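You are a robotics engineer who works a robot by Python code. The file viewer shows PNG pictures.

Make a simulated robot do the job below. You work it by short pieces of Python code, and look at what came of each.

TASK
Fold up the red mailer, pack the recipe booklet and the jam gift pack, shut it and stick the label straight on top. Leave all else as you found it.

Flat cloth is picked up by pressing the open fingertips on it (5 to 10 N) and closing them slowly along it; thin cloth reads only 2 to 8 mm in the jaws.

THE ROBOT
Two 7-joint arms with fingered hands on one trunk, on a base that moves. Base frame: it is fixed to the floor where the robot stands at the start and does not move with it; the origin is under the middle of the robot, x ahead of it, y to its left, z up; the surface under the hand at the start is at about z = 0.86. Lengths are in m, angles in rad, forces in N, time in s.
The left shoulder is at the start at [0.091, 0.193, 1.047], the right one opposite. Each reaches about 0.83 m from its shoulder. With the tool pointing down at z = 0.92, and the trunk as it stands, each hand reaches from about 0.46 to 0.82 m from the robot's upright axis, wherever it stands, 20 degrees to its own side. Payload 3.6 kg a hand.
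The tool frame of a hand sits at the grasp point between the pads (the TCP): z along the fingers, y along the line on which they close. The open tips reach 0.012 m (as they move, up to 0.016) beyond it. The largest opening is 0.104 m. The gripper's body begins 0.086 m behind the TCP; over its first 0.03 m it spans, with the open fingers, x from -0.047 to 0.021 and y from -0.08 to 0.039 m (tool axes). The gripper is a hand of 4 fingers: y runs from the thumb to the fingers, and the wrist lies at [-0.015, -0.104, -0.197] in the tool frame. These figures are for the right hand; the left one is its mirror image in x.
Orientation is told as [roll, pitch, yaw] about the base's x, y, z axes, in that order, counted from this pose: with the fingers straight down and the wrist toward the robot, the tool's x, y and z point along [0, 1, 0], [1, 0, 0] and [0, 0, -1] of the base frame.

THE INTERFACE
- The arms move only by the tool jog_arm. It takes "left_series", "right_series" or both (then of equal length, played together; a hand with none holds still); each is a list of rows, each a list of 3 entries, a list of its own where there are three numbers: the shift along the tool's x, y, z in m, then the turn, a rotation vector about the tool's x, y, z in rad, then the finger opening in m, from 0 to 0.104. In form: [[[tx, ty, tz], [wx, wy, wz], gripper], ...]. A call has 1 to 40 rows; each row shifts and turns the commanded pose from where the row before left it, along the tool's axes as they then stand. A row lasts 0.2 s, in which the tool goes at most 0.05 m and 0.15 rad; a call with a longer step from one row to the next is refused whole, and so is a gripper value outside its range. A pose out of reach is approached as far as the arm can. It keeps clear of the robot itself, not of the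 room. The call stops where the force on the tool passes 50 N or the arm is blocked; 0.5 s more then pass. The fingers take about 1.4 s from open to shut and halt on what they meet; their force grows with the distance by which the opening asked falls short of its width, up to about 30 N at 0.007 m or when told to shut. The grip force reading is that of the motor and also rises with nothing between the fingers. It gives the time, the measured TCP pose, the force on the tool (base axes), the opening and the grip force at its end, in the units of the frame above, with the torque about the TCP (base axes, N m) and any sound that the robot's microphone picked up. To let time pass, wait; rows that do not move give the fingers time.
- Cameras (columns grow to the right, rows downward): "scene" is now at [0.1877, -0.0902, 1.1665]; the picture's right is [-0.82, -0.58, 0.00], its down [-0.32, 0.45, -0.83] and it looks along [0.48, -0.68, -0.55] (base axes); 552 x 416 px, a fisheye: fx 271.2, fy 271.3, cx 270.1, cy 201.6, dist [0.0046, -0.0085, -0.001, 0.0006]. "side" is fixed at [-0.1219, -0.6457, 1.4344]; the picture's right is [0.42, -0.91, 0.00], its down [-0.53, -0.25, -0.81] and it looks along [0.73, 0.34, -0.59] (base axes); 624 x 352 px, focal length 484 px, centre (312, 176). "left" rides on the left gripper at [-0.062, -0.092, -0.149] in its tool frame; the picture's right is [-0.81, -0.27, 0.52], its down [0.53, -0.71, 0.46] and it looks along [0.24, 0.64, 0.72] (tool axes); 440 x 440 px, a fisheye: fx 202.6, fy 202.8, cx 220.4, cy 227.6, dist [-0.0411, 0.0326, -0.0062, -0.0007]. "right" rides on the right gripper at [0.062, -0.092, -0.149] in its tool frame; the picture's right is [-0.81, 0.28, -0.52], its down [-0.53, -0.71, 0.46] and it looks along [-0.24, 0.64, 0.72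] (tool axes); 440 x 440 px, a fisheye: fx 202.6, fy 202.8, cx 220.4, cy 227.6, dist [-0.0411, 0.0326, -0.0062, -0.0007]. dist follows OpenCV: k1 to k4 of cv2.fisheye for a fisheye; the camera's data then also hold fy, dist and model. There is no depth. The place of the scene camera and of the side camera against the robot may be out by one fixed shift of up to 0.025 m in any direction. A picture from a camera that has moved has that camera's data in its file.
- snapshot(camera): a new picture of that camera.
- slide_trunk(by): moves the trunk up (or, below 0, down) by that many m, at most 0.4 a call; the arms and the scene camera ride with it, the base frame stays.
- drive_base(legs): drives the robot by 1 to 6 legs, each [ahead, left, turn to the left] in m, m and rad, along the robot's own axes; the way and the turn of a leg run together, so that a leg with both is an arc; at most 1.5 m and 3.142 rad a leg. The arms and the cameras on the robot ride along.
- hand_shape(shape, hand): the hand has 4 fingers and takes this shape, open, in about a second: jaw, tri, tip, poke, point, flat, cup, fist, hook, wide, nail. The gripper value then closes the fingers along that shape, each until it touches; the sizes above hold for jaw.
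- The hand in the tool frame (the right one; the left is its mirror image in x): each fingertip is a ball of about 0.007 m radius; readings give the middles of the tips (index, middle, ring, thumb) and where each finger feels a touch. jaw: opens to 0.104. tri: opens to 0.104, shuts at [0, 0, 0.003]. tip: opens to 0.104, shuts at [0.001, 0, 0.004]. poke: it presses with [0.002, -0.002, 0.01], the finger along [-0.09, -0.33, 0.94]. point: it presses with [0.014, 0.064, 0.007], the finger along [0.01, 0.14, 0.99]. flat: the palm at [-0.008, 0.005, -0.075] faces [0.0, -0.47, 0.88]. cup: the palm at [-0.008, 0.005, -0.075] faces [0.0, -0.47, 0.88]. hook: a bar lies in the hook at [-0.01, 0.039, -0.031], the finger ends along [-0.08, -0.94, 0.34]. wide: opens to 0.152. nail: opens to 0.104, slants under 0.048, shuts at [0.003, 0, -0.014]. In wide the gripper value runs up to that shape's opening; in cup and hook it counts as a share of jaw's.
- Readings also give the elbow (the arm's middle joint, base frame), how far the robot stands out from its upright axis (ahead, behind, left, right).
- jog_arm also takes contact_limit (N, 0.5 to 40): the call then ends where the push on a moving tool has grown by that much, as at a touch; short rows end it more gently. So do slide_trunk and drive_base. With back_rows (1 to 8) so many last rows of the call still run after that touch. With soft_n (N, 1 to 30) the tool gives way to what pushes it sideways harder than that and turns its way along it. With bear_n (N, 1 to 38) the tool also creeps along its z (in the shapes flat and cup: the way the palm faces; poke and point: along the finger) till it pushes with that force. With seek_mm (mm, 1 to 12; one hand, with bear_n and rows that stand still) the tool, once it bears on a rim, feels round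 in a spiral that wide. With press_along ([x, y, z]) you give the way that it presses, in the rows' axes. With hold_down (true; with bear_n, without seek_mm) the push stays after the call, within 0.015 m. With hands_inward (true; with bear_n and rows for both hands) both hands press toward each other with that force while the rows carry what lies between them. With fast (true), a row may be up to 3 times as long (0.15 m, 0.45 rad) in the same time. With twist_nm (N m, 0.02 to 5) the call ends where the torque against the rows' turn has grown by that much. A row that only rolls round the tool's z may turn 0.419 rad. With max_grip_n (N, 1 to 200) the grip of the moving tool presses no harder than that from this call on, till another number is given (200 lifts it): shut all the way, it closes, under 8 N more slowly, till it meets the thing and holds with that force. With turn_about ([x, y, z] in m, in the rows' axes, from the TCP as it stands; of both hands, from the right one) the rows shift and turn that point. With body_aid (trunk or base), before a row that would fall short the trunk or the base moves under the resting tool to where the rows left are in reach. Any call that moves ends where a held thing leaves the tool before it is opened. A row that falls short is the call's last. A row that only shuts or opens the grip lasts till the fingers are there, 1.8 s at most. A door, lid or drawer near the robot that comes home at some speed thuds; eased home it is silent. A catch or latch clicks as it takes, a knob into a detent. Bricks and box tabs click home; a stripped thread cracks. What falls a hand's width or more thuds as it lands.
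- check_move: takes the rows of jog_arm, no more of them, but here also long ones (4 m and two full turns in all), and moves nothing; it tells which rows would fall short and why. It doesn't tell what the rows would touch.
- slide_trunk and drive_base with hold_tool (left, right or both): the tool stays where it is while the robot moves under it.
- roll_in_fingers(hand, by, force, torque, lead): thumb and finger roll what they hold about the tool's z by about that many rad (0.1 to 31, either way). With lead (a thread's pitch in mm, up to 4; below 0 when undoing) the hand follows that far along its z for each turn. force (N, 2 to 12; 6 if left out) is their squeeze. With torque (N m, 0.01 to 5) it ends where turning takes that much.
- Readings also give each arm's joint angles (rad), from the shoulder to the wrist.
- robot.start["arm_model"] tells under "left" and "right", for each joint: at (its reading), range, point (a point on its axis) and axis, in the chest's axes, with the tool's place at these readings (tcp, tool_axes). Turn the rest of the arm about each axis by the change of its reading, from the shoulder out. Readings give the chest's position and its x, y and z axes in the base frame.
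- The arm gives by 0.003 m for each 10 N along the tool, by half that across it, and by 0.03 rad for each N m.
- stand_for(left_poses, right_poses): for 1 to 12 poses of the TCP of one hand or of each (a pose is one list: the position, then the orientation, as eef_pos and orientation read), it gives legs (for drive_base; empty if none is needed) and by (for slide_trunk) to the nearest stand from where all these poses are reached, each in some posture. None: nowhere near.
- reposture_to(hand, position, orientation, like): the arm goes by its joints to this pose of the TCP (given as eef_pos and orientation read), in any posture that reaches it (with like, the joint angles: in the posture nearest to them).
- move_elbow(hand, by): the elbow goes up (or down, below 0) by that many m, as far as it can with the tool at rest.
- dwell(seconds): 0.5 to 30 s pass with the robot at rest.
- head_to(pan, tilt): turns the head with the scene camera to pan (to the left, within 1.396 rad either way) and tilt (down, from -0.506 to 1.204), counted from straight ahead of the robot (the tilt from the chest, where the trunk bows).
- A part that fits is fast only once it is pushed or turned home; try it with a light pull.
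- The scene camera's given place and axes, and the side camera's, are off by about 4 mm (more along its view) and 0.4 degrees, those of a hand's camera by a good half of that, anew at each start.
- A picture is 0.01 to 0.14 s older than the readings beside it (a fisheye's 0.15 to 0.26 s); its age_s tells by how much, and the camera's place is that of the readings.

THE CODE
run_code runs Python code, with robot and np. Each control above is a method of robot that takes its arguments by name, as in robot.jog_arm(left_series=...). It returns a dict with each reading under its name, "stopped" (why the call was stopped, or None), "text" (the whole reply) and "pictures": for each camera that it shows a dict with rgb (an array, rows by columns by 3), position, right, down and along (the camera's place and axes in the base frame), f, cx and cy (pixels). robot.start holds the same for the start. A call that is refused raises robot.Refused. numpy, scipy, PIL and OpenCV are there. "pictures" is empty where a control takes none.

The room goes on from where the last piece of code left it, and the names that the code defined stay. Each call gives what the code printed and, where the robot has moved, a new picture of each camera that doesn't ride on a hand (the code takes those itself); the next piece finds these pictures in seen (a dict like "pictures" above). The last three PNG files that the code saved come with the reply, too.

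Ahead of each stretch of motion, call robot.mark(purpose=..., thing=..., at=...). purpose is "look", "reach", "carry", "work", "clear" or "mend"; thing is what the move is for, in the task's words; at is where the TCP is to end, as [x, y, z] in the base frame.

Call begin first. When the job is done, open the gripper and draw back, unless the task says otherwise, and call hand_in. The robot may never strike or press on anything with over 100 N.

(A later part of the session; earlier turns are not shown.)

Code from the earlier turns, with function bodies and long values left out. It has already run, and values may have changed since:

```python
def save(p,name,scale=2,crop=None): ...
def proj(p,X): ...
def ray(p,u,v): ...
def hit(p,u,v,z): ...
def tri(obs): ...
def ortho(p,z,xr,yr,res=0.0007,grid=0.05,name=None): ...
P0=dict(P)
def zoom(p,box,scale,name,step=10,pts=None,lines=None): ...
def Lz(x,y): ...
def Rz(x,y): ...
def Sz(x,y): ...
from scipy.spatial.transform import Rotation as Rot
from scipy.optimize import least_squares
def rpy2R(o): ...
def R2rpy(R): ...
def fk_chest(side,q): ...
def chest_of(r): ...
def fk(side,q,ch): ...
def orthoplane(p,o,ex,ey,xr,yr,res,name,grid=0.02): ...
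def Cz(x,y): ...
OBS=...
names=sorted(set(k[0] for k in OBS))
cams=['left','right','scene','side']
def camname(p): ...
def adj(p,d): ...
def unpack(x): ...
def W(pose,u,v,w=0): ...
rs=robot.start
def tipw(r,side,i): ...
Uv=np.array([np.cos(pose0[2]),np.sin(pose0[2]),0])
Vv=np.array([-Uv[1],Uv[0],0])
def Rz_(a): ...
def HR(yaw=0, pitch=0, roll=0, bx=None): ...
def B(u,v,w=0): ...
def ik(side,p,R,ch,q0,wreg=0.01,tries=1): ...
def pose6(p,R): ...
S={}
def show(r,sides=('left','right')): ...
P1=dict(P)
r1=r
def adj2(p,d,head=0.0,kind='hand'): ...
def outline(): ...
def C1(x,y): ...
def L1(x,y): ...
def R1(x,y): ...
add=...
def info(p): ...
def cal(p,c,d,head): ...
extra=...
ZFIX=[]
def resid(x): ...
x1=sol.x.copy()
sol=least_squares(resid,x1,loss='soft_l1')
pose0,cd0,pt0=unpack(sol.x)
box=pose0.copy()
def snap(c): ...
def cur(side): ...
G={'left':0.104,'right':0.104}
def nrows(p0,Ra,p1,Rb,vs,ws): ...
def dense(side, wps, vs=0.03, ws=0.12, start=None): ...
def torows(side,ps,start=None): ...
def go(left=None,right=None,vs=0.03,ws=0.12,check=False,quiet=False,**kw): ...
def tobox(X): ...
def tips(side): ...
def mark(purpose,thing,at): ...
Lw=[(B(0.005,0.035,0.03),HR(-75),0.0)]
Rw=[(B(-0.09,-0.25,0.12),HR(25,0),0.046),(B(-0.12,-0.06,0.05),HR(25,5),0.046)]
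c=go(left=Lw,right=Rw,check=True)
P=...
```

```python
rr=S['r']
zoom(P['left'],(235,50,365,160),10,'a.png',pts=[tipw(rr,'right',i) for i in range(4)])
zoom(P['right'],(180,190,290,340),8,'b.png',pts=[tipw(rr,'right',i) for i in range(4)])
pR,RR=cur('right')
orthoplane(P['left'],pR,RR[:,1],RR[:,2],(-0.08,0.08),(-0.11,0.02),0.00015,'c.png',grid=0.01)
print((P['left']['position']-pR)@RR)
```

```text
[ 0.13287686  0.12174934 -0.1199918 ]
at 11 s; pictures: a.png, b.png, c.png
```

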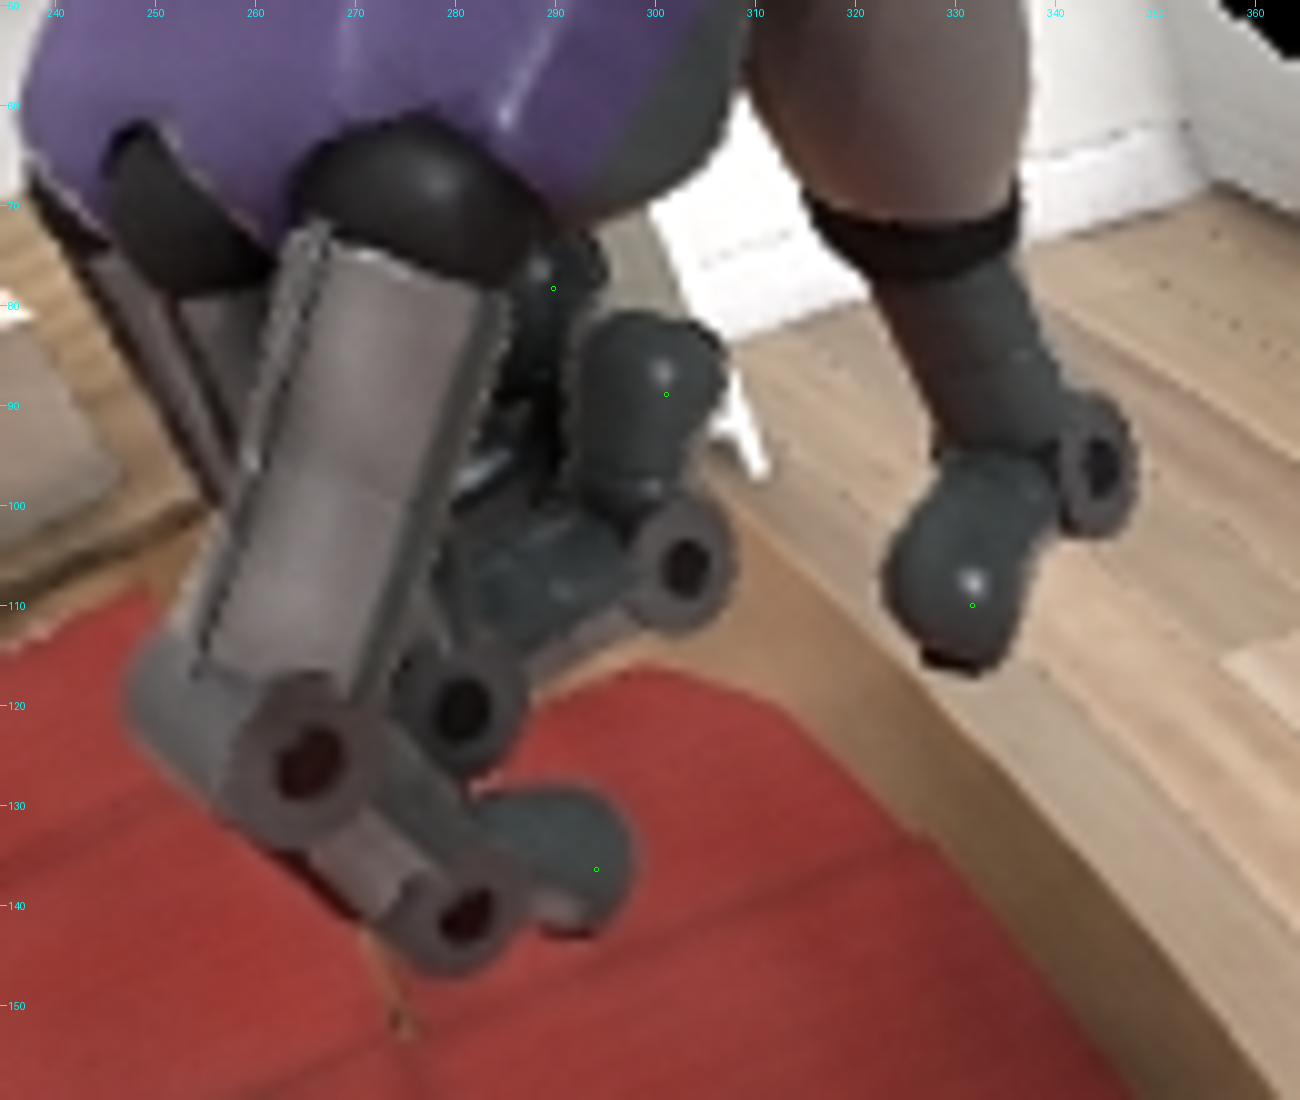

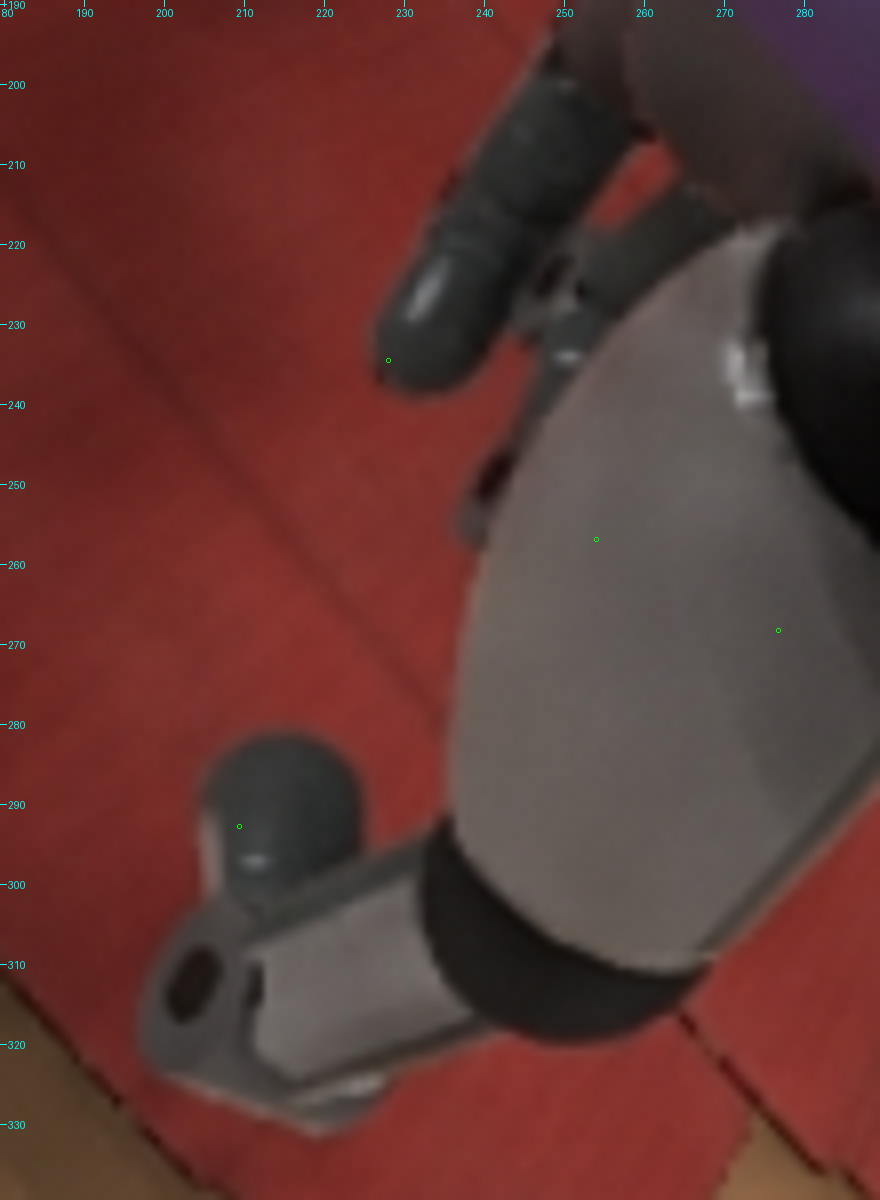

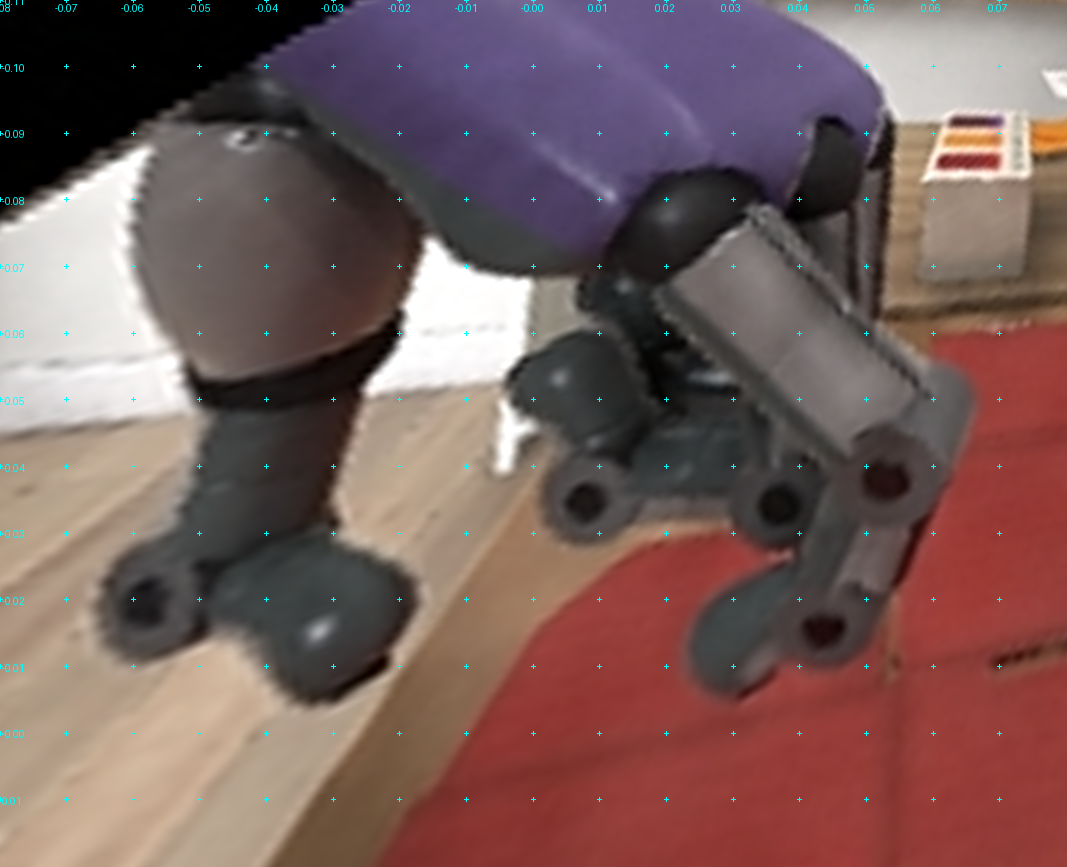

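```python
mark('reach','red mailer',B(0.008,0.055,0.012))
r=go(left=[(B(0.008,0.055,0.02),HR(-80),0.0)],right=[(B(-0.137,-0.08,0.02),HR(15,5),0.046)],vs=0.015)
r=go(left=[(B(0.008,0.055,0.0),HR(-80),0.0)],vs=0.003,contact_limit=3)
print(r['text']); print(tips('left'))
```

```text
t 12.1 stopped: None
  left box [0.0075 0.0547 0.0224] rpy [0.004, 0.001, -1.643] F [ 0.  -0.4 -0.6] gap 0.0001 grip 29.9 q [ 1.63  0.61 -1.43  1.42  1.7  -0.94 -0.74]
  right box [-0.1345 -0.0786  0.022 ] rpy [0.006, -0.092, 0.019] F [-0.7 -0.6  0.2] gap 0.0443 grip 0.0 q [ 0.56  0.51 -0.62  2.4   0.15 -1.52  0.58]
  | left joints allow a turn about the tool's z of: [1.222, -3.665]
  | right joints allow a turn about the tool's z of: [1.222, -4.363]
   err left [-0.0005 -0.0003  0.0024] 0.004
   err right [0.0025 0.0014 0.002 ] 0.009
t 13.8 stopped: stopped in row 6 (left hand): the force on the tool changed by as much as was asked; the commanded pose now lies on the row's line, as far along as the tool got
  left box [0.0088 0.0532 0.0094] rpy [-0.001, 0.001, -1.642] F [-0.4  0.8  0.3] gap 0.0001 grip 30.2 q [ 1.62  0.6  -1.44  1.39  1.72 -0.92 -0.77]
  right box [-0.1343 -0.079   0.0216] rpy [0.004, -0.092, 0.019] F [0.3 0.2 0.7] gap 0.0443 grip 0.0 q [ 0.56  0.51 -0.62  2.4   0.15 -1.52  0.58]
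  | left joints allow a turn about the tool's z of: [1.222, -3.665]
  | stopped in row 6 (left hand): the force on the tool changed by as much as was asked; the commanded pose now lies on the row's line, as far along as the tool got
   err left [ 0.0008 -0.0018  0.0094] 0.002
time_s: 13.8
left_eef_pos: [0.6019, -0.0032, 0.873]
left_orientation: [-0.001, 0.001, -1.642]
left_wrist_force: [-0.2, 0.9, 0.3]
left_torque: [-0.01, -0.02, -0.03]
left_finger_gap: 0.0001
left_grip_force: 30.2
left_shape: jaw
left_fingertips: [[-0.0073, -0.0008, 0.0032], [0.0094, 0.0012, 0.0022], [0.0277, 0.0035, -0.001], [-0.0001, 0.0076, -0.0021]]
left_joint angles: [1.616, 0.597, -1.445, 1.391, 1.721, -0.923, -0.768]
left_elbow: [0.4604, 0.3329, 1.1186]
right_eef_pos: [0.4307, -0.0963, 0.8852]
right_orientation: [0.004, -0.092, 0.019]
right_wrist_force: [0.3, 0.1, 0.7]
right_torque: [-0.01, -0.02, -0.02]
right_finger_gap: 0.0443
right_grip_force: 0.0
right_shape: nail
right_fingertips: [[0.002, 0.0296, -0.0133], [-0.0089, -0.0036, -0.0467], [-0.0252, -0.0077, -0.0547], [0.0011, -0.03, -0.0139]]
right_joint angles: [0.559, 0.51, -0.616, 2.398, 0.152, -1.518, 0.578]
right_elbow: [0.1023, -0.2695, 0.9405]
left joints allow a turn about the tool's z of: [1.222, -3.665]
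trunk travel left (down, up): [-0.445, 0.091]
robot x, y, heading: [0.0673, 0.0807, -0.252]
stands out: [0.592, 0.26, 0.414, 0.404]
chest position: [0.105, 0.0689, 1.2226]
chest axes: [[0.8852, -0.2297, -0.4045], [0.2512, 0.9679, 0.0], [0.3916, -0.1016, 0.9145]]
head pan, tilt: [-0.002, 0.552]
stopped in row 6 (left hand): the force on the tool changed by as much as was asked; the commanded pose now lies on the row's line, as far along as the tool got
[[0.0015 0.0527 0.0062]
 [0.0183 0.0537 0.0072]
 [0.0367 0.0546 0.0103]
 [0.0101 0.0457 0.0115]]
at 14 s; pictures: scene, side
```

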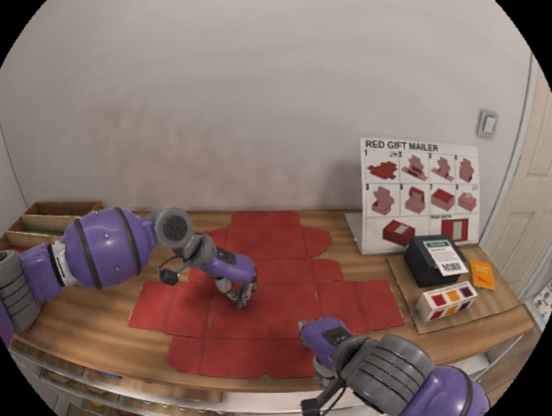

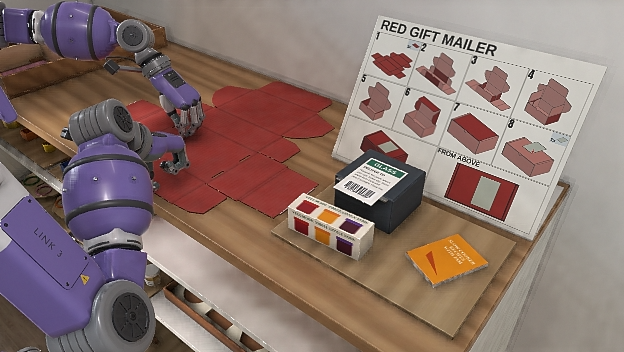

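```python
import re, ast
def cmdpose(side):
    # commanded pose, read back from check_move (moves nothing)
    T=np.array(S['r'][side+'_fingertips']); p,R=cur(side); Ls=[];Ws=[]
    for d in [(0,0,0),(0.0003,0.0005,-0.0007),(0.0007,-0.0003,-0.0003),(0.05,0.0002,-0.0305),(-0.0504,0.0007,-0.0302),(0.0001,0.0503,-0.0607),(0.0006,-0.0506,-0.06)]:
        t=robot.check_move(**{side+'_series':[[list(d),[0,0,0],float(G[side])]]})['text']
        m=re.search(side+r' fingertips[^\[]*(\[\[.*?\]\])',t)
        Ws.append(np.array(ast.literal_eval(m.group(1)))); Ls.append(T+np.array(d))
    Ls=np.vstack(Ls); Ws=np.vstack(Ws)
    Rr=Rot.align_vectors(Ws-Ws.mean(0),Ls-Ls.mean(0))[0].as_matrix()
    return Ws.mean(0)-Rr@Ls.mean(0),Rr
for s in ['left','right']:
    pc,Rc=cmdpose(s); p,R=cur(s); print(s,tobox(pc).round(4),tobox(p).round(4),Rot.from_matrix(R.T@Rc).as_rotvec().round(4))
mark('work','red mailer',B(0.008,0.055,0.009))
r=robot.jog_arm(left_series=[[[0,0,-0.002],[0,0,0],0.014],[[0,0,0],[0,0,0],0.014]]); G['left']=0.014; S['r']=r
r=robot.jog_arm(left_series=[[[0,0,0],[0,0,0],0.014]]*3,bear_n=8,hold_down=True); show(r); print(tips('left'),tips('right'))
P={c:snap(c) for c in cams}
orthoplane(P['right'],B(0,0,-0.001),-Vv,-Uv,(-0.05,0.2),(0.0,0.2),0.00025,'a.png',grid=0.01)
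orthoplane(P['left'],B(0,0,-0.001),-Vv,-Uv,(-0.2,0.2),(-0.1,0.2),0.0003,'b.png',grid=0.02)
```

```text
left [0.0093 0.0545 0.0096] [0.0088 0.0532 0.0094] [ 0.0013 -0.0044  0.0048]
right [-0.1345 -0.0794  0.0213] [-0.1343 -0.079   0.0216] [-0.0008 -0.0044  0.0015]
t 15.8 stopped: None
  left box [0.0091 0.0548 0.0117] rpy [-0.001, -0.003, -1.64] F [-0.1 -0.  10. ] gap 0.0146 grip 0.0 q [ 1.61  0.6  -1.44  1.39  1.72 -0.92 -0.77]
  right box [-0.1349 -0.0789  0.0216] rpy [0.004, -0.092, 0.021] F [ 0.2 -0.  -1. ] gap 0.0443 grip 0.0 q [ 0.56  0.51 -0.62  2.4   0.15 -1.52  0.58]
  | left_mean force: [-0.44, 0.79, 6.52]
  | left_still pressing with: 8
  | left_touch: [[-0.0105, 0.0139, 0.0126], [0.0067, 0.0132, 0.0123], -, [-0.0043, -0.0161, 0.0112]]
  | right_mean force: [0.1, -0.05, 0.0]
  | left joints allow a turn about the tool's z of: [1.222, -3.665]
[[0.0047 0.0409 0.0079]
 [0.0218 0.0422 0.0074]
 [0.0386 0.0457 0.0115]
 [0.0069 0.0674 0.0093]] [[-0.1082 -0.0695  0.0375]
 [-0.1401 -0.0898  0.0677]
 [-0.1404 -0.1068  0.0752]
 [-0.1652 -0.0862  0.0327]]
at 16 s; pictures: scene, side, a.png, b.png
```

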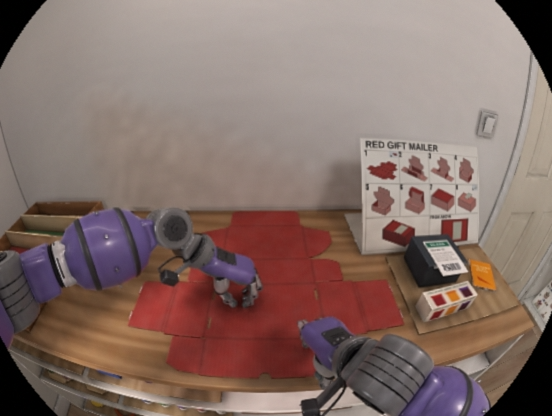

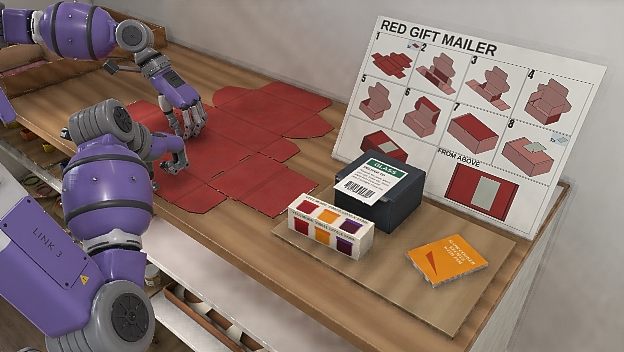

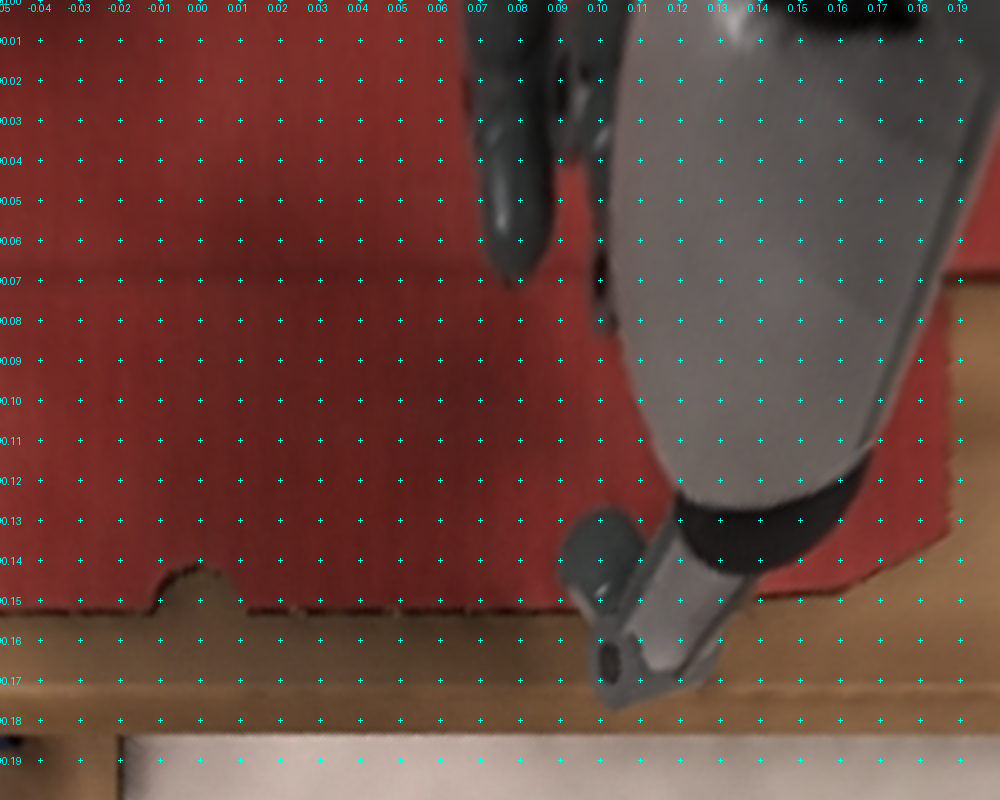

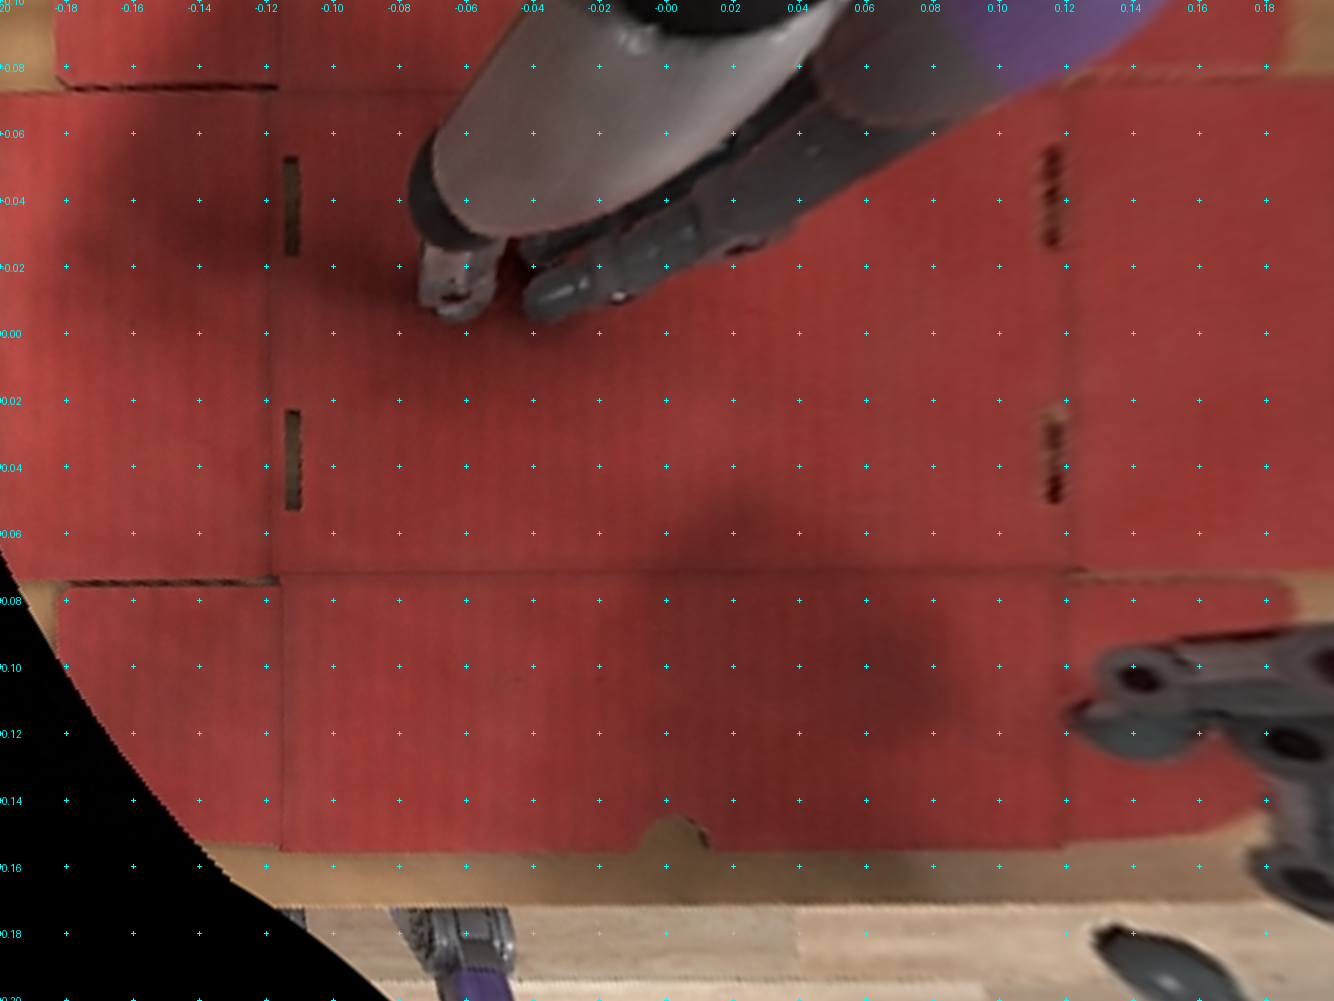

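```python
def go(left=None,right=None,vs=0.03,ws=0.12,check=False,quiet=False,frm='cmd',**kw):
    ST={s:(cmdpose(s) if frm=='cmd' else cur(s)) for s,w in (('left',left),('right',right)) if w is not None}
    D={s:dense(s,w,vs,ws,ST[s]) for s,w in (('left',left),('right',right)) if w is not None}
    n=max(len(d) for d in D.values())
    for s in D: D[s]+= [D[s][-1]]*(n-len(D[s]))
    args={s+'_series':torows(s,D[s],ST[s]) for s in D}
    c=robot.check_move(**args); t=c['text'].split('\n')[0]
    if check: print(n,'rows:',c['text'].split('fingertips')[0]); return c
    if 'every row is in reach' not in t and not kw.pop('force',False): raise RuntimeError(c['text'])
    kw.pop('force',None)
    r=robot.jog_arm(**args,**kw)
    for s in D: G[s]=D[s][-1][2]
    if quiet:
        S['r']=r
        if r['stopped']: print('stopped',r['stopped'])
    else: show(r)
    for s in D:
        p,R=cur(s); print('   err',s,(Rz_(-box[2])@(p-D[s][-1][0])).round(4),np.linalg.norm(Rot.from_matrix(R.T@D[s][-1][1]).as_rotvec()).round(3))
    return r
def TP(X,R,off): return np.asarray(X)-R@np.asarray(off)   # TCP that puts tool point off at X
TH=np.array([0.0011,-0.030,-0.0139])
Rn=HR(15,5)
mark('reach','front wall of the red mailer',TP(B(-0.166,-0.085,0.005),Rn,TH))
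r=go(right=[(TP(B(-0.166,-0.085,0.014),Rn,TH),Rn,0.046,2),(TP(B(-0.166,-0.085,0.0),Rn,TH),Rn,0.046,6)],contact_limit=2.5); print(tips('right'))
```

```text
t 18.4 stopped: stopped in row 8 (right hand): the force on the tool changed by as much as was asked; the commanded pose now lies on the row's line, as far along as the tool got
  left box [0.008  0.053  0.0117] rpy [-0.001, -0.002, -1.64] F [-0.5 -2.2  8. ] gap 0.0138 grip 0.0 q [ 1.62  0.6  -1.44  1.4   1.72 -0.92 -0.76]
  right box [-0.1363 -0.078  -0.0072] rpy [0.006, -0.09, 0.02] F [-0.6 -0.6  1.2] gap 0.0456 grip 0.1 q [ 0.5   0.52 -0.63  2.34  0.11 -1.42  0.58]
  | left_still pressing with: 8
  | left_touch: [[-0.0102, 0.017, 0.0121], -, -, [-0.0027, -0.0191, 0.0122]]
  | right_touch: [-, -, -, [-0.0022, -0.0337, -0.0075]]
  | right joints allow a turn about the tool's z of: [1.396, -4.538]
  | stopped in row 8 (right hand): the force on the tool changed by as much as was asked; the commanded pose now lies on the row's line, as far along as the tool got
   err right [-0.0007 -0.      0.004 ] 0.009
[[-0.1096 -0.0687  0.0087]
 [-0.1414 -0.089   0.0389]
 [-0.1417 -0.106   0.0464]
 [-0.1677 -0.0861  0.0042]]
at 18 s; pictures: scene, side
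```

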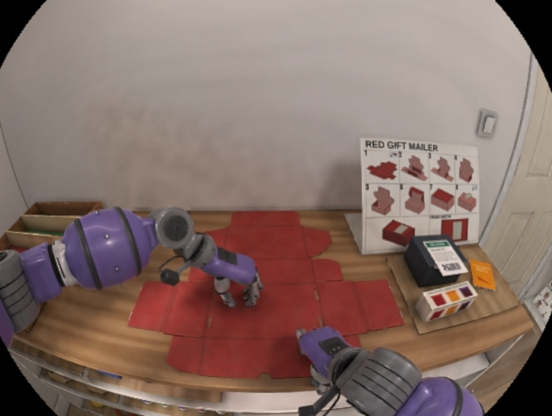

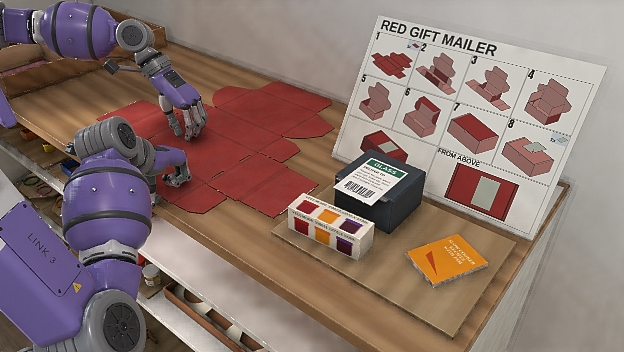

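```python
pc,Rc=cmdpose('right'); print(tobox(pc))
mark('work','front wall of the red mailer',pc+Uv*0.013)
r=go(right=[(pc,Rc,0.046,1),(pc+Uv*0.013,Rc,0.046,6),(pc+Uv*0.013,Rc,0.046,2)],bear_n=3); print(tips('right'),r['right_fingertips'])
P={c:snap(c) for c in cams}
zoom(P['right'],(140,200,290,350),7,'a.png')
zoom(P['left'],(240,60,400,220),6,'b.png')
```

```text
[-0.13567234 -0.07773173 -0.00696487]
t 20.6 stopped: None
  left box [0.0105 0.053  0.0117] rpy [0.002, 0.0, -1.641] F [1.7 0.9 7.8] gap 0.0155 grip 0.1 q [ 1.62  0.59 -1.44  1.39  1.72 -0.92 -0.76]
  right box [-0.1247 -0.0793 -0.0082] rpy [0.006, -0.088, 0.02] F [-2.5  0.5  0. ] gap 0.0452 grip 0.1 q [ 0.53  0.51 -0.62  2.3   0.13 -1.41  0.57]
  | left_mean force: [1.11, -0.1, 7.82]
  | left_still pressing with: 8
  | left_touch: [-, [0.0072, 0.012, 0.0117], -, [-0.0024, -0.0191, 0.0127]]
  | right_mean force: [-3.45, 0.11, 1.34]
  | right_touch: [-, -, -, [-0.0023, -0.026, -0.0067]]
  | right joints allow a turn about the tool's z of: [1.396, -4.363]
   err right [-0.002  -0.0015 -0.0013] 0.008
[[-0.0979 -0.07    0.0076]
 [-0.1297 -0.0902  0.0379]
 [-0.1299 -0.1072  0.0454]
 [-0.1554 -0.0869  0.0038]] [[0.002, 0.0296, -0.0133], [-0.0089, -0.0036, -0.0467], [-0.0252, -0.0077, -0.0547], [0.0009, -0.0305, -0.0148]]
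at 21 s; pictures: scene, side, a.png, b.png
```

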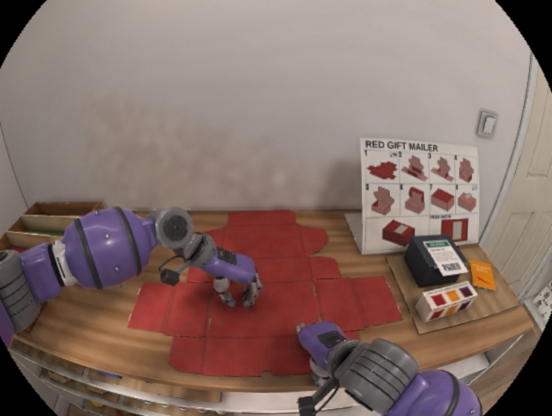

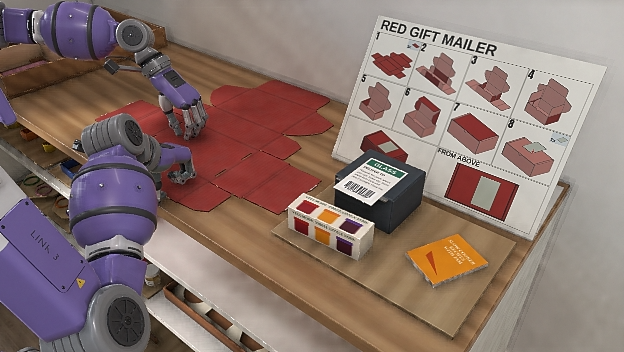

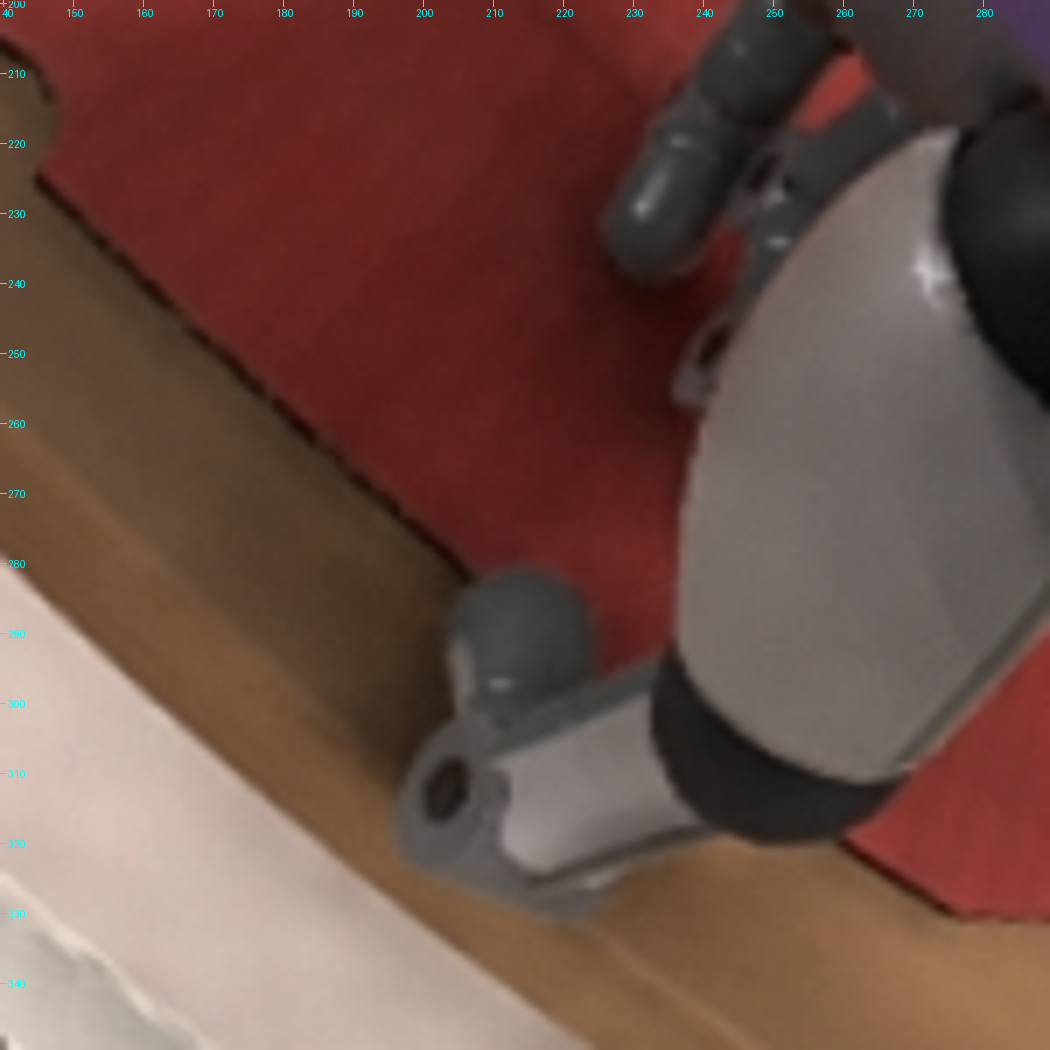

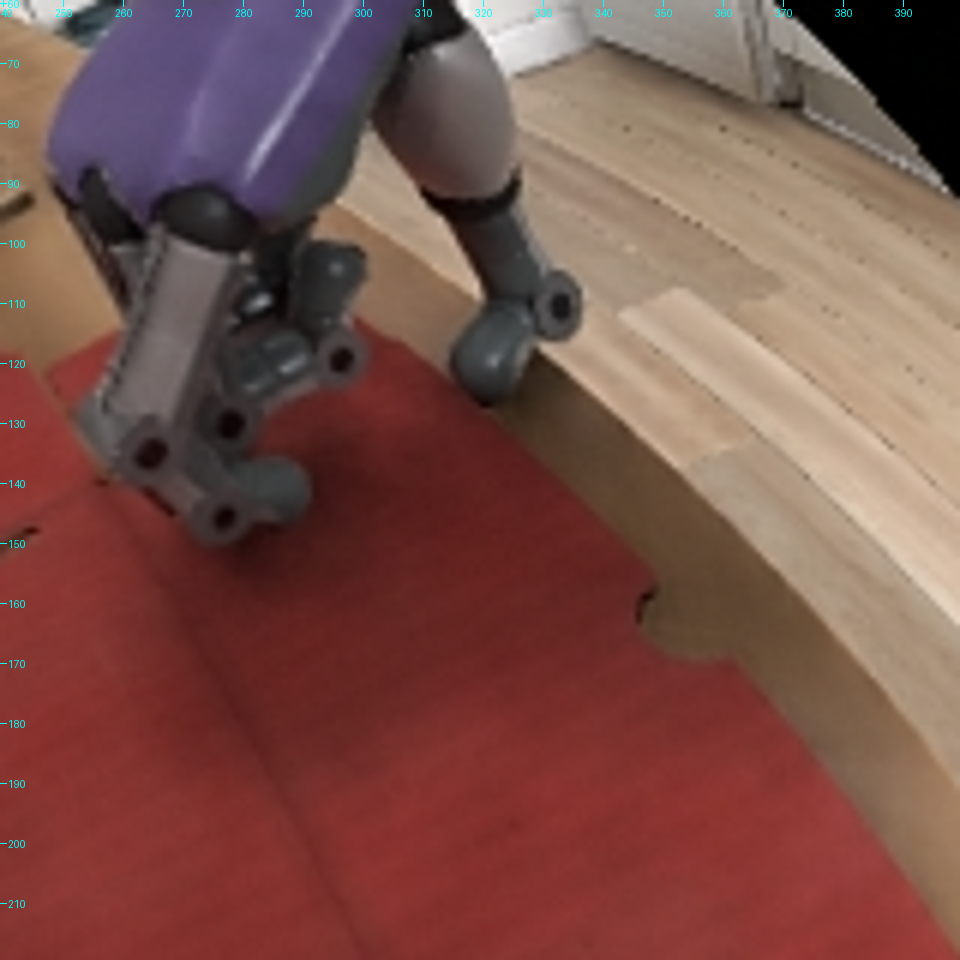

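```python
A_,Bw,H_=0.0728,0.1175,0.0815
def rotx(a): return Rot.from_rotvec([np.radians(a),0,0]).as_matrix()
def roty(a): return Rot.from_rotvec([0,np.radians(a),0]).as_matrix()
ANG=dict(fw=0,bw=0,lid=0,tuck=0,eFL=0,eFR=0,eBL=0,eBR=0,sL=0,sR=0,tL=0,tR=0,iL=0,iR=0,dL=0,dR=0)
def panels(a):
    out={}; I=np.eye(3); z=np.zeros(3)
    def P_(T,pts): return np.array([T[0]+T[1]@np.array([u,v,0]) for u,v in pts])
    def ch(T,o,R): return (T[0]+T[1]@np.array([o[0],o[1],0]),T[1]@R)
    T0=(z,I); out['base']=P_(T0,[(-A_,-Bw),(-A_,Bw),(A_,Bw),(A_,-Bw)])
    Tf=ch(T0,(-A_,0),roty(a['fw'])); out['fw']=P_(Tf,[(0,-.1145),(-H_,-.1145),(-H_,-.011),(-H_+.008,-.007),(-H_+.0105,0),(-H_+.008,.007),(-H_,.011),(-H_,.1145),(0,.1145)])
    Tb=ch(T0,(A_,0),roty(-a['bw'])); out['bw']=P_(Tb,[(0,-.1145),(.083,-.1145),(.083,.1145),(0,.1145)])
    Tl=ch(Tb,(.083,0),roty(-a['lid'])); out['lid']=P_(Tl,[(0,-.1075),(.137,-.1075),(.137,.1075),(0,.1075)])
    Tt=ch(Tl,(.137,0),roty(-a['tuck'])); out['tuck']=P_(Tt,[(0,-.104),(.062,-.103),(.074,-.09),(.074,.09),(.062,.103),(0,.104)])
    for n,s in (('L',1),('R',-1)):
        T=ch(Tf,(0,s*.1145),rotx(s*a['eF'+n])); out['eF'+n]=P_(T,[(-.003,0),(-.003,s*.067),(-.0635,s*.067),(-.0765,s*.043),(-.08,0)])
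        T=ch(Tb,(0,s*.1145),rotx(s*a['eB'+n])); out['eB'+n]=P_(T,[(.003,0),(.003,s*.067),(.0635,s*.067),(.0765,s*.043),(.08,0)])
        T=ch(Tl,(0,s*.1075),rotx(s*a['d'+n])); out['d'+n]=P_(T,[(.002,0),(.01,s*.028),(.028,s*.052),(.05,s*.067),(.072,s*.073),(.106,s*.073),(.132,0)])
        Ts=ch(T0,(0,s*Bw),rotx(s*a['s'+n])); out['s'+n]=P_(Ts,[(-.072,0),(-.072,s*.083),(.072,s*.083),(.072,0)])
        T2=ch(Ts,(0,s*.083),rotx(s*a['t'+n])); out['t'+n]=P_(T2,[(-.069,0),(-.069,s*.0065),(.069,s*.0065),(.069,0)])
        T3=ch(T2,(0,s*.0065),rotx(s*a['i'+n])); out['i'+n]=P_(T3,[(-.069,0),(-.066,s*.081),(.066,s*.081),(.069,0)])
    return out
def toW(X,bx=None):
    b=box if bx is None else bx
    return np.asarray(X)@Rz_(b[2]).T+np.array([b[0],b[1],b[3]])
def overlay(p,name,box_=None,scale=2.5,a=None,only=None,pts=None):
    pn=panels(ANG if a is None else a); h,w=p['rgb'].shape[:2]
    L=[toW(np.vstack([v,v[:1]])) for k,v in pn.items() if only is None or k in only]
    zoom(p,box_ or (0,0,w,h),scale,name,step=20,lines=L,pts=pts)
from scipy.ndimage import map_coordinates, gaussian_filter
def redness(p):
    I=np.asarray(p['rgb']).astype(float)+2; return (I[...,0]-I[...,1])/(I[...,0]+I[...,1])
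def edgefit(pics,edges,free=('x','y','yaw'),rng=4,iters=3,verbose=True):
    # edges: (panel, i) outline edges seen against something that is not red
    global box,Uv,Vv
    def apply(x):
        b=box.copy(); a=dict(ANG)
        for k,v in zip(free,x):
            if k in('x','y','yaw','z'): b[('x','y','yaw','z').index(k)]+=v*(0.001 if k!='yaw' else 0.01)
            else: a[k]+=v
        return b,a
    def samples(b,a):
        pn=panels(a); E=[]
        for k,i in edges:
            v=pn[k]; p0,p1=v[i],v[(i+1)%len(v)]; c=v.mean(0)
            for t in np.linspace(.12,.88,8): q=p0+(p1-p0)*t; E.append([q,q+(p1-p0)*.01,q+(c-q)*.02])
        return toW(np.array(E),b)
    x=np.zeros(len(free))
    for it in range(iters):
        E=samples(*apply(x)); M=[]
        for j,p in enumerate(pics):
            Rd=redness(p); uv=proj(p,E)
            for e in range(len(E)):
                t=uv[e,1]-uv[e,0]; n=np.array([-t[1],t[0]])/np.linalg.norm(t)
                if n@(uv[e,2]-uv[e,0])>0: n=-n
                s=np.arange(-rng-2,rng+2.01,.25); q=uv[e,0]+s[:,None]*n
                if q.min()<1 or q[:,0].max()>Rd.shape[1]-2 or q[:,1].max()>Rd.shape[0]-2: continue
                v=map_coordinates(Rd,[q[:,1],q[:,0]],order=1)
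                if v[:4].mean()<.36 or not .06<v[-4:].mean()<.28: continue
                mid=(v[:4].mean()+v[-4:].mean())/2; k=np.argmax(v<mid); ss=s[k-1]+.25*(v[k-1]-mid)/(v[k-1]-v[k])
                M.append((j,e,uv[e,0]+ss*n,n))
        def f(x):
            E=samples(*apply(x)); U=[proj(p,E[:,0]) for p in pics]
            return np.array([(U[j][e]-q)@n for j,e,q,n in M]+list(x*0.02))
        s=least_squares(f,x,loss='soft_l1',f_scale=.5); x=s.x
    b,a=apply(x); box=b; ANG.update(a); Uv=Rz_(box[2])[:,0]; Vv=Rz_(box[2])[:,1]
    if verbose: print('fit',dict(zip(free,x.round(2))),'n',len(M),'rms',np.sqrt(np.mean(s.fun**2)).round(2),'box',box.round(4))
box[3]=0.8628; box0=box.copy()
flat=[('iL',0),('iL',1),('iL',2),('iR',0),('iR',1),('iR',2),('fw',1),('fw',6),('eFL',1),('eFR',1),('eBL',1),('eBR',1),('dL',4),('dR',4),('dL',5),('dR',5)]
edgefit([P['scene'],P['side'],P['left'],P['right']],flat,rng=6)
overlay(P['scene'],'a.png',(110,190,430,400),4); overlay(P['right'],'b.png'); print(tips('right'))
```

```text
fit {'x': np.float64(5.13), 'y': np.float64(-0.32), 'yaw': np.float64(3.0)} n 314 rms 1.11 box [ 0.5854 -0.0529 -0.2175  0.8628]
[[-0.105  -0.0678  0.0085]
 [-0.1374 -0.0871  0.0387]
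 [-0.1382 -0.1041  0.0463]
 [-0.1631 -0.083   0.0047]]
at 21 s; pictures: a.png, b.png
```

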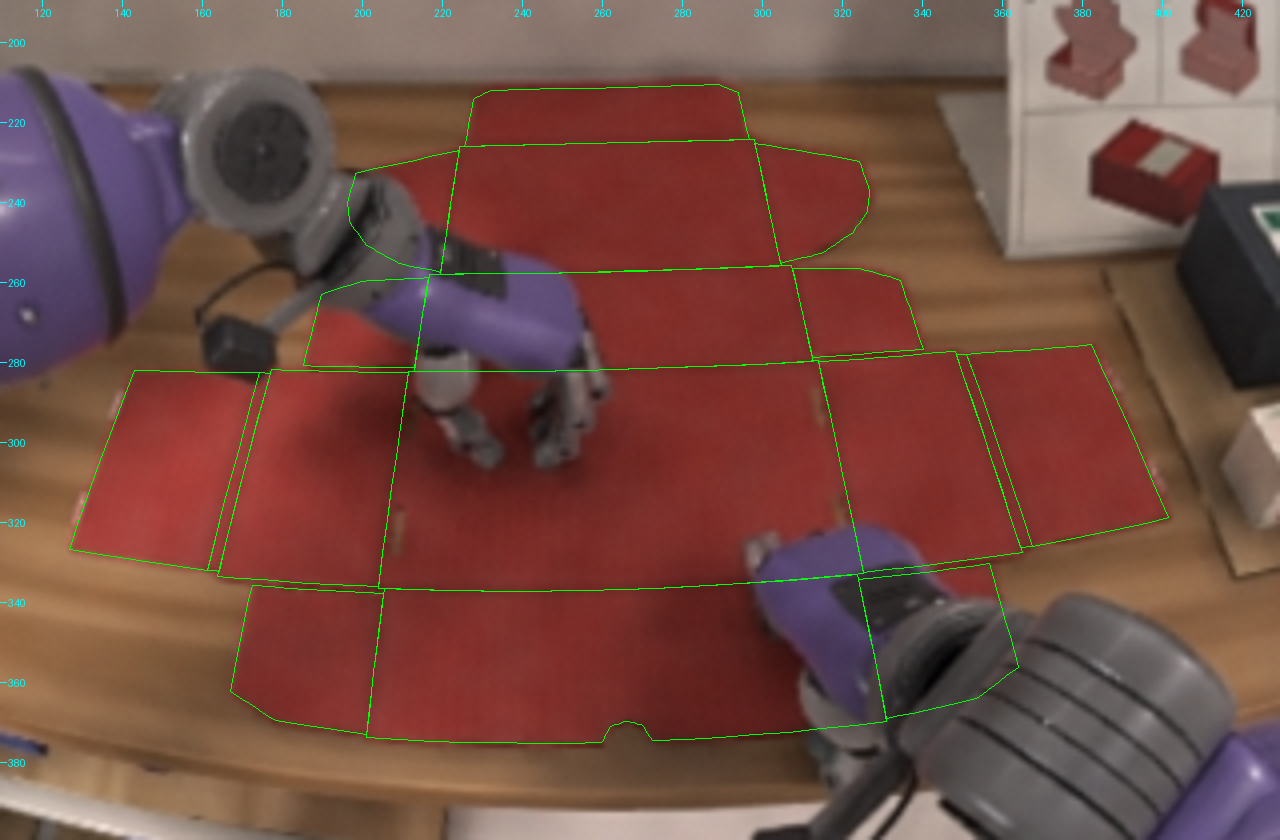

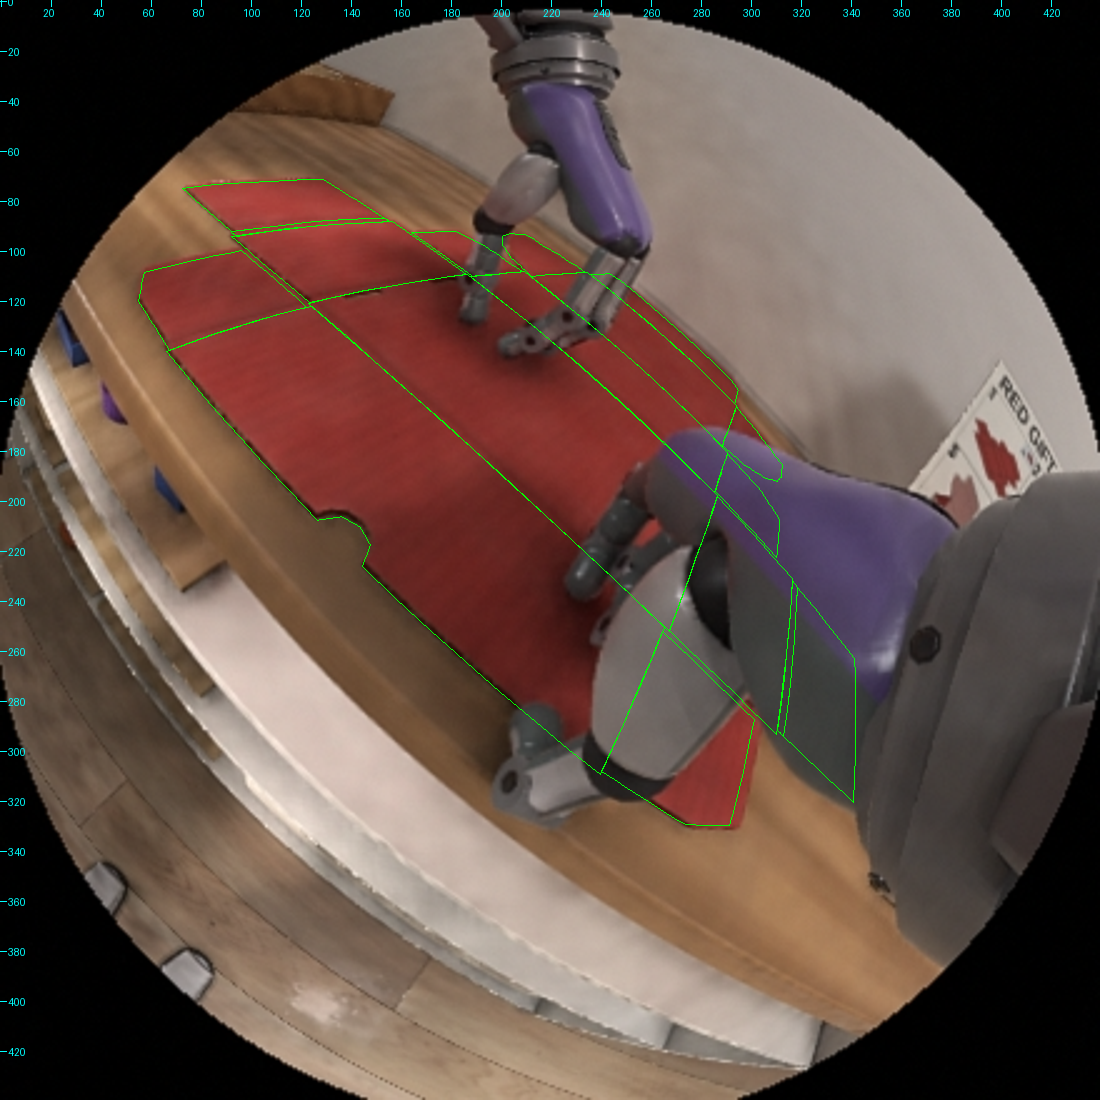

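```python
pc,Rc=cmdpose('right'); print(tobox(pc))
wp=[(pc+Uv*(H_*(1-np.cos(t))+0.0015*min(1,t/0.1))+np.array([0,0,H_*np.sin(t)]),Rc,0.046,1) for t in np.radians([1,2.5,4.5,7,10,14])]
mark('work','front wall of the red mailer',wp[-1][0])
r=go(right=wp+[wp[-1]]*2); print(tips('right'))
P={c:snap(c) for c in cams}
overlay(P['right'],'a.png',(40,100,320,350),4); zoom(P['left'],(240,60,420,300),5,'b.png')
```

```text
[-0.13020601 -0.07578371 -0.00663314]
t 22.7 stopped: None
  left box [0.0074 0.0524 0.0126] rpy [0.003, 0.002, -1.641] F [2.2 0.7 8.3] gap 0.0142 grip 0.1 q [ 1.62  0.6  -1.44  1.39  1.72 -0.92 -0.76]
  right box [-0.1269 -0.076   0.0128] rpy [0.005, -0.091, 0.021] F [0.2 0.3 0.4] gap 0.0454 grip 0.1 q [ 0.58  0.5  -0.61  2.33  0.16 -1.48  0.56]
  | left_mean force: [2.2, 0.43, 7.52]
  | left_still pressing with: 8
  | left_touch: [-, [0.0075, 0.012, 0.0123], -, [-0.003, -0.0184, 0.0123]]
  | right_mean force: [-0.36, -0.11, -0.17]
  | right joints allow a turn about the tool's z of: [1.396, -4.363]
   err right [-0.0006 -0.0002 -0.0003] 0.009
[[-0.0999 -0.0675  0.0287]
 [-0.1324 -0.0868  0.0589]
 [-0.1332 -0.1038  0.0664]
 [-0.1578 -0.0822  0.0253]]
at 23 s; pictures: scene, side, a.png, b.png
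```

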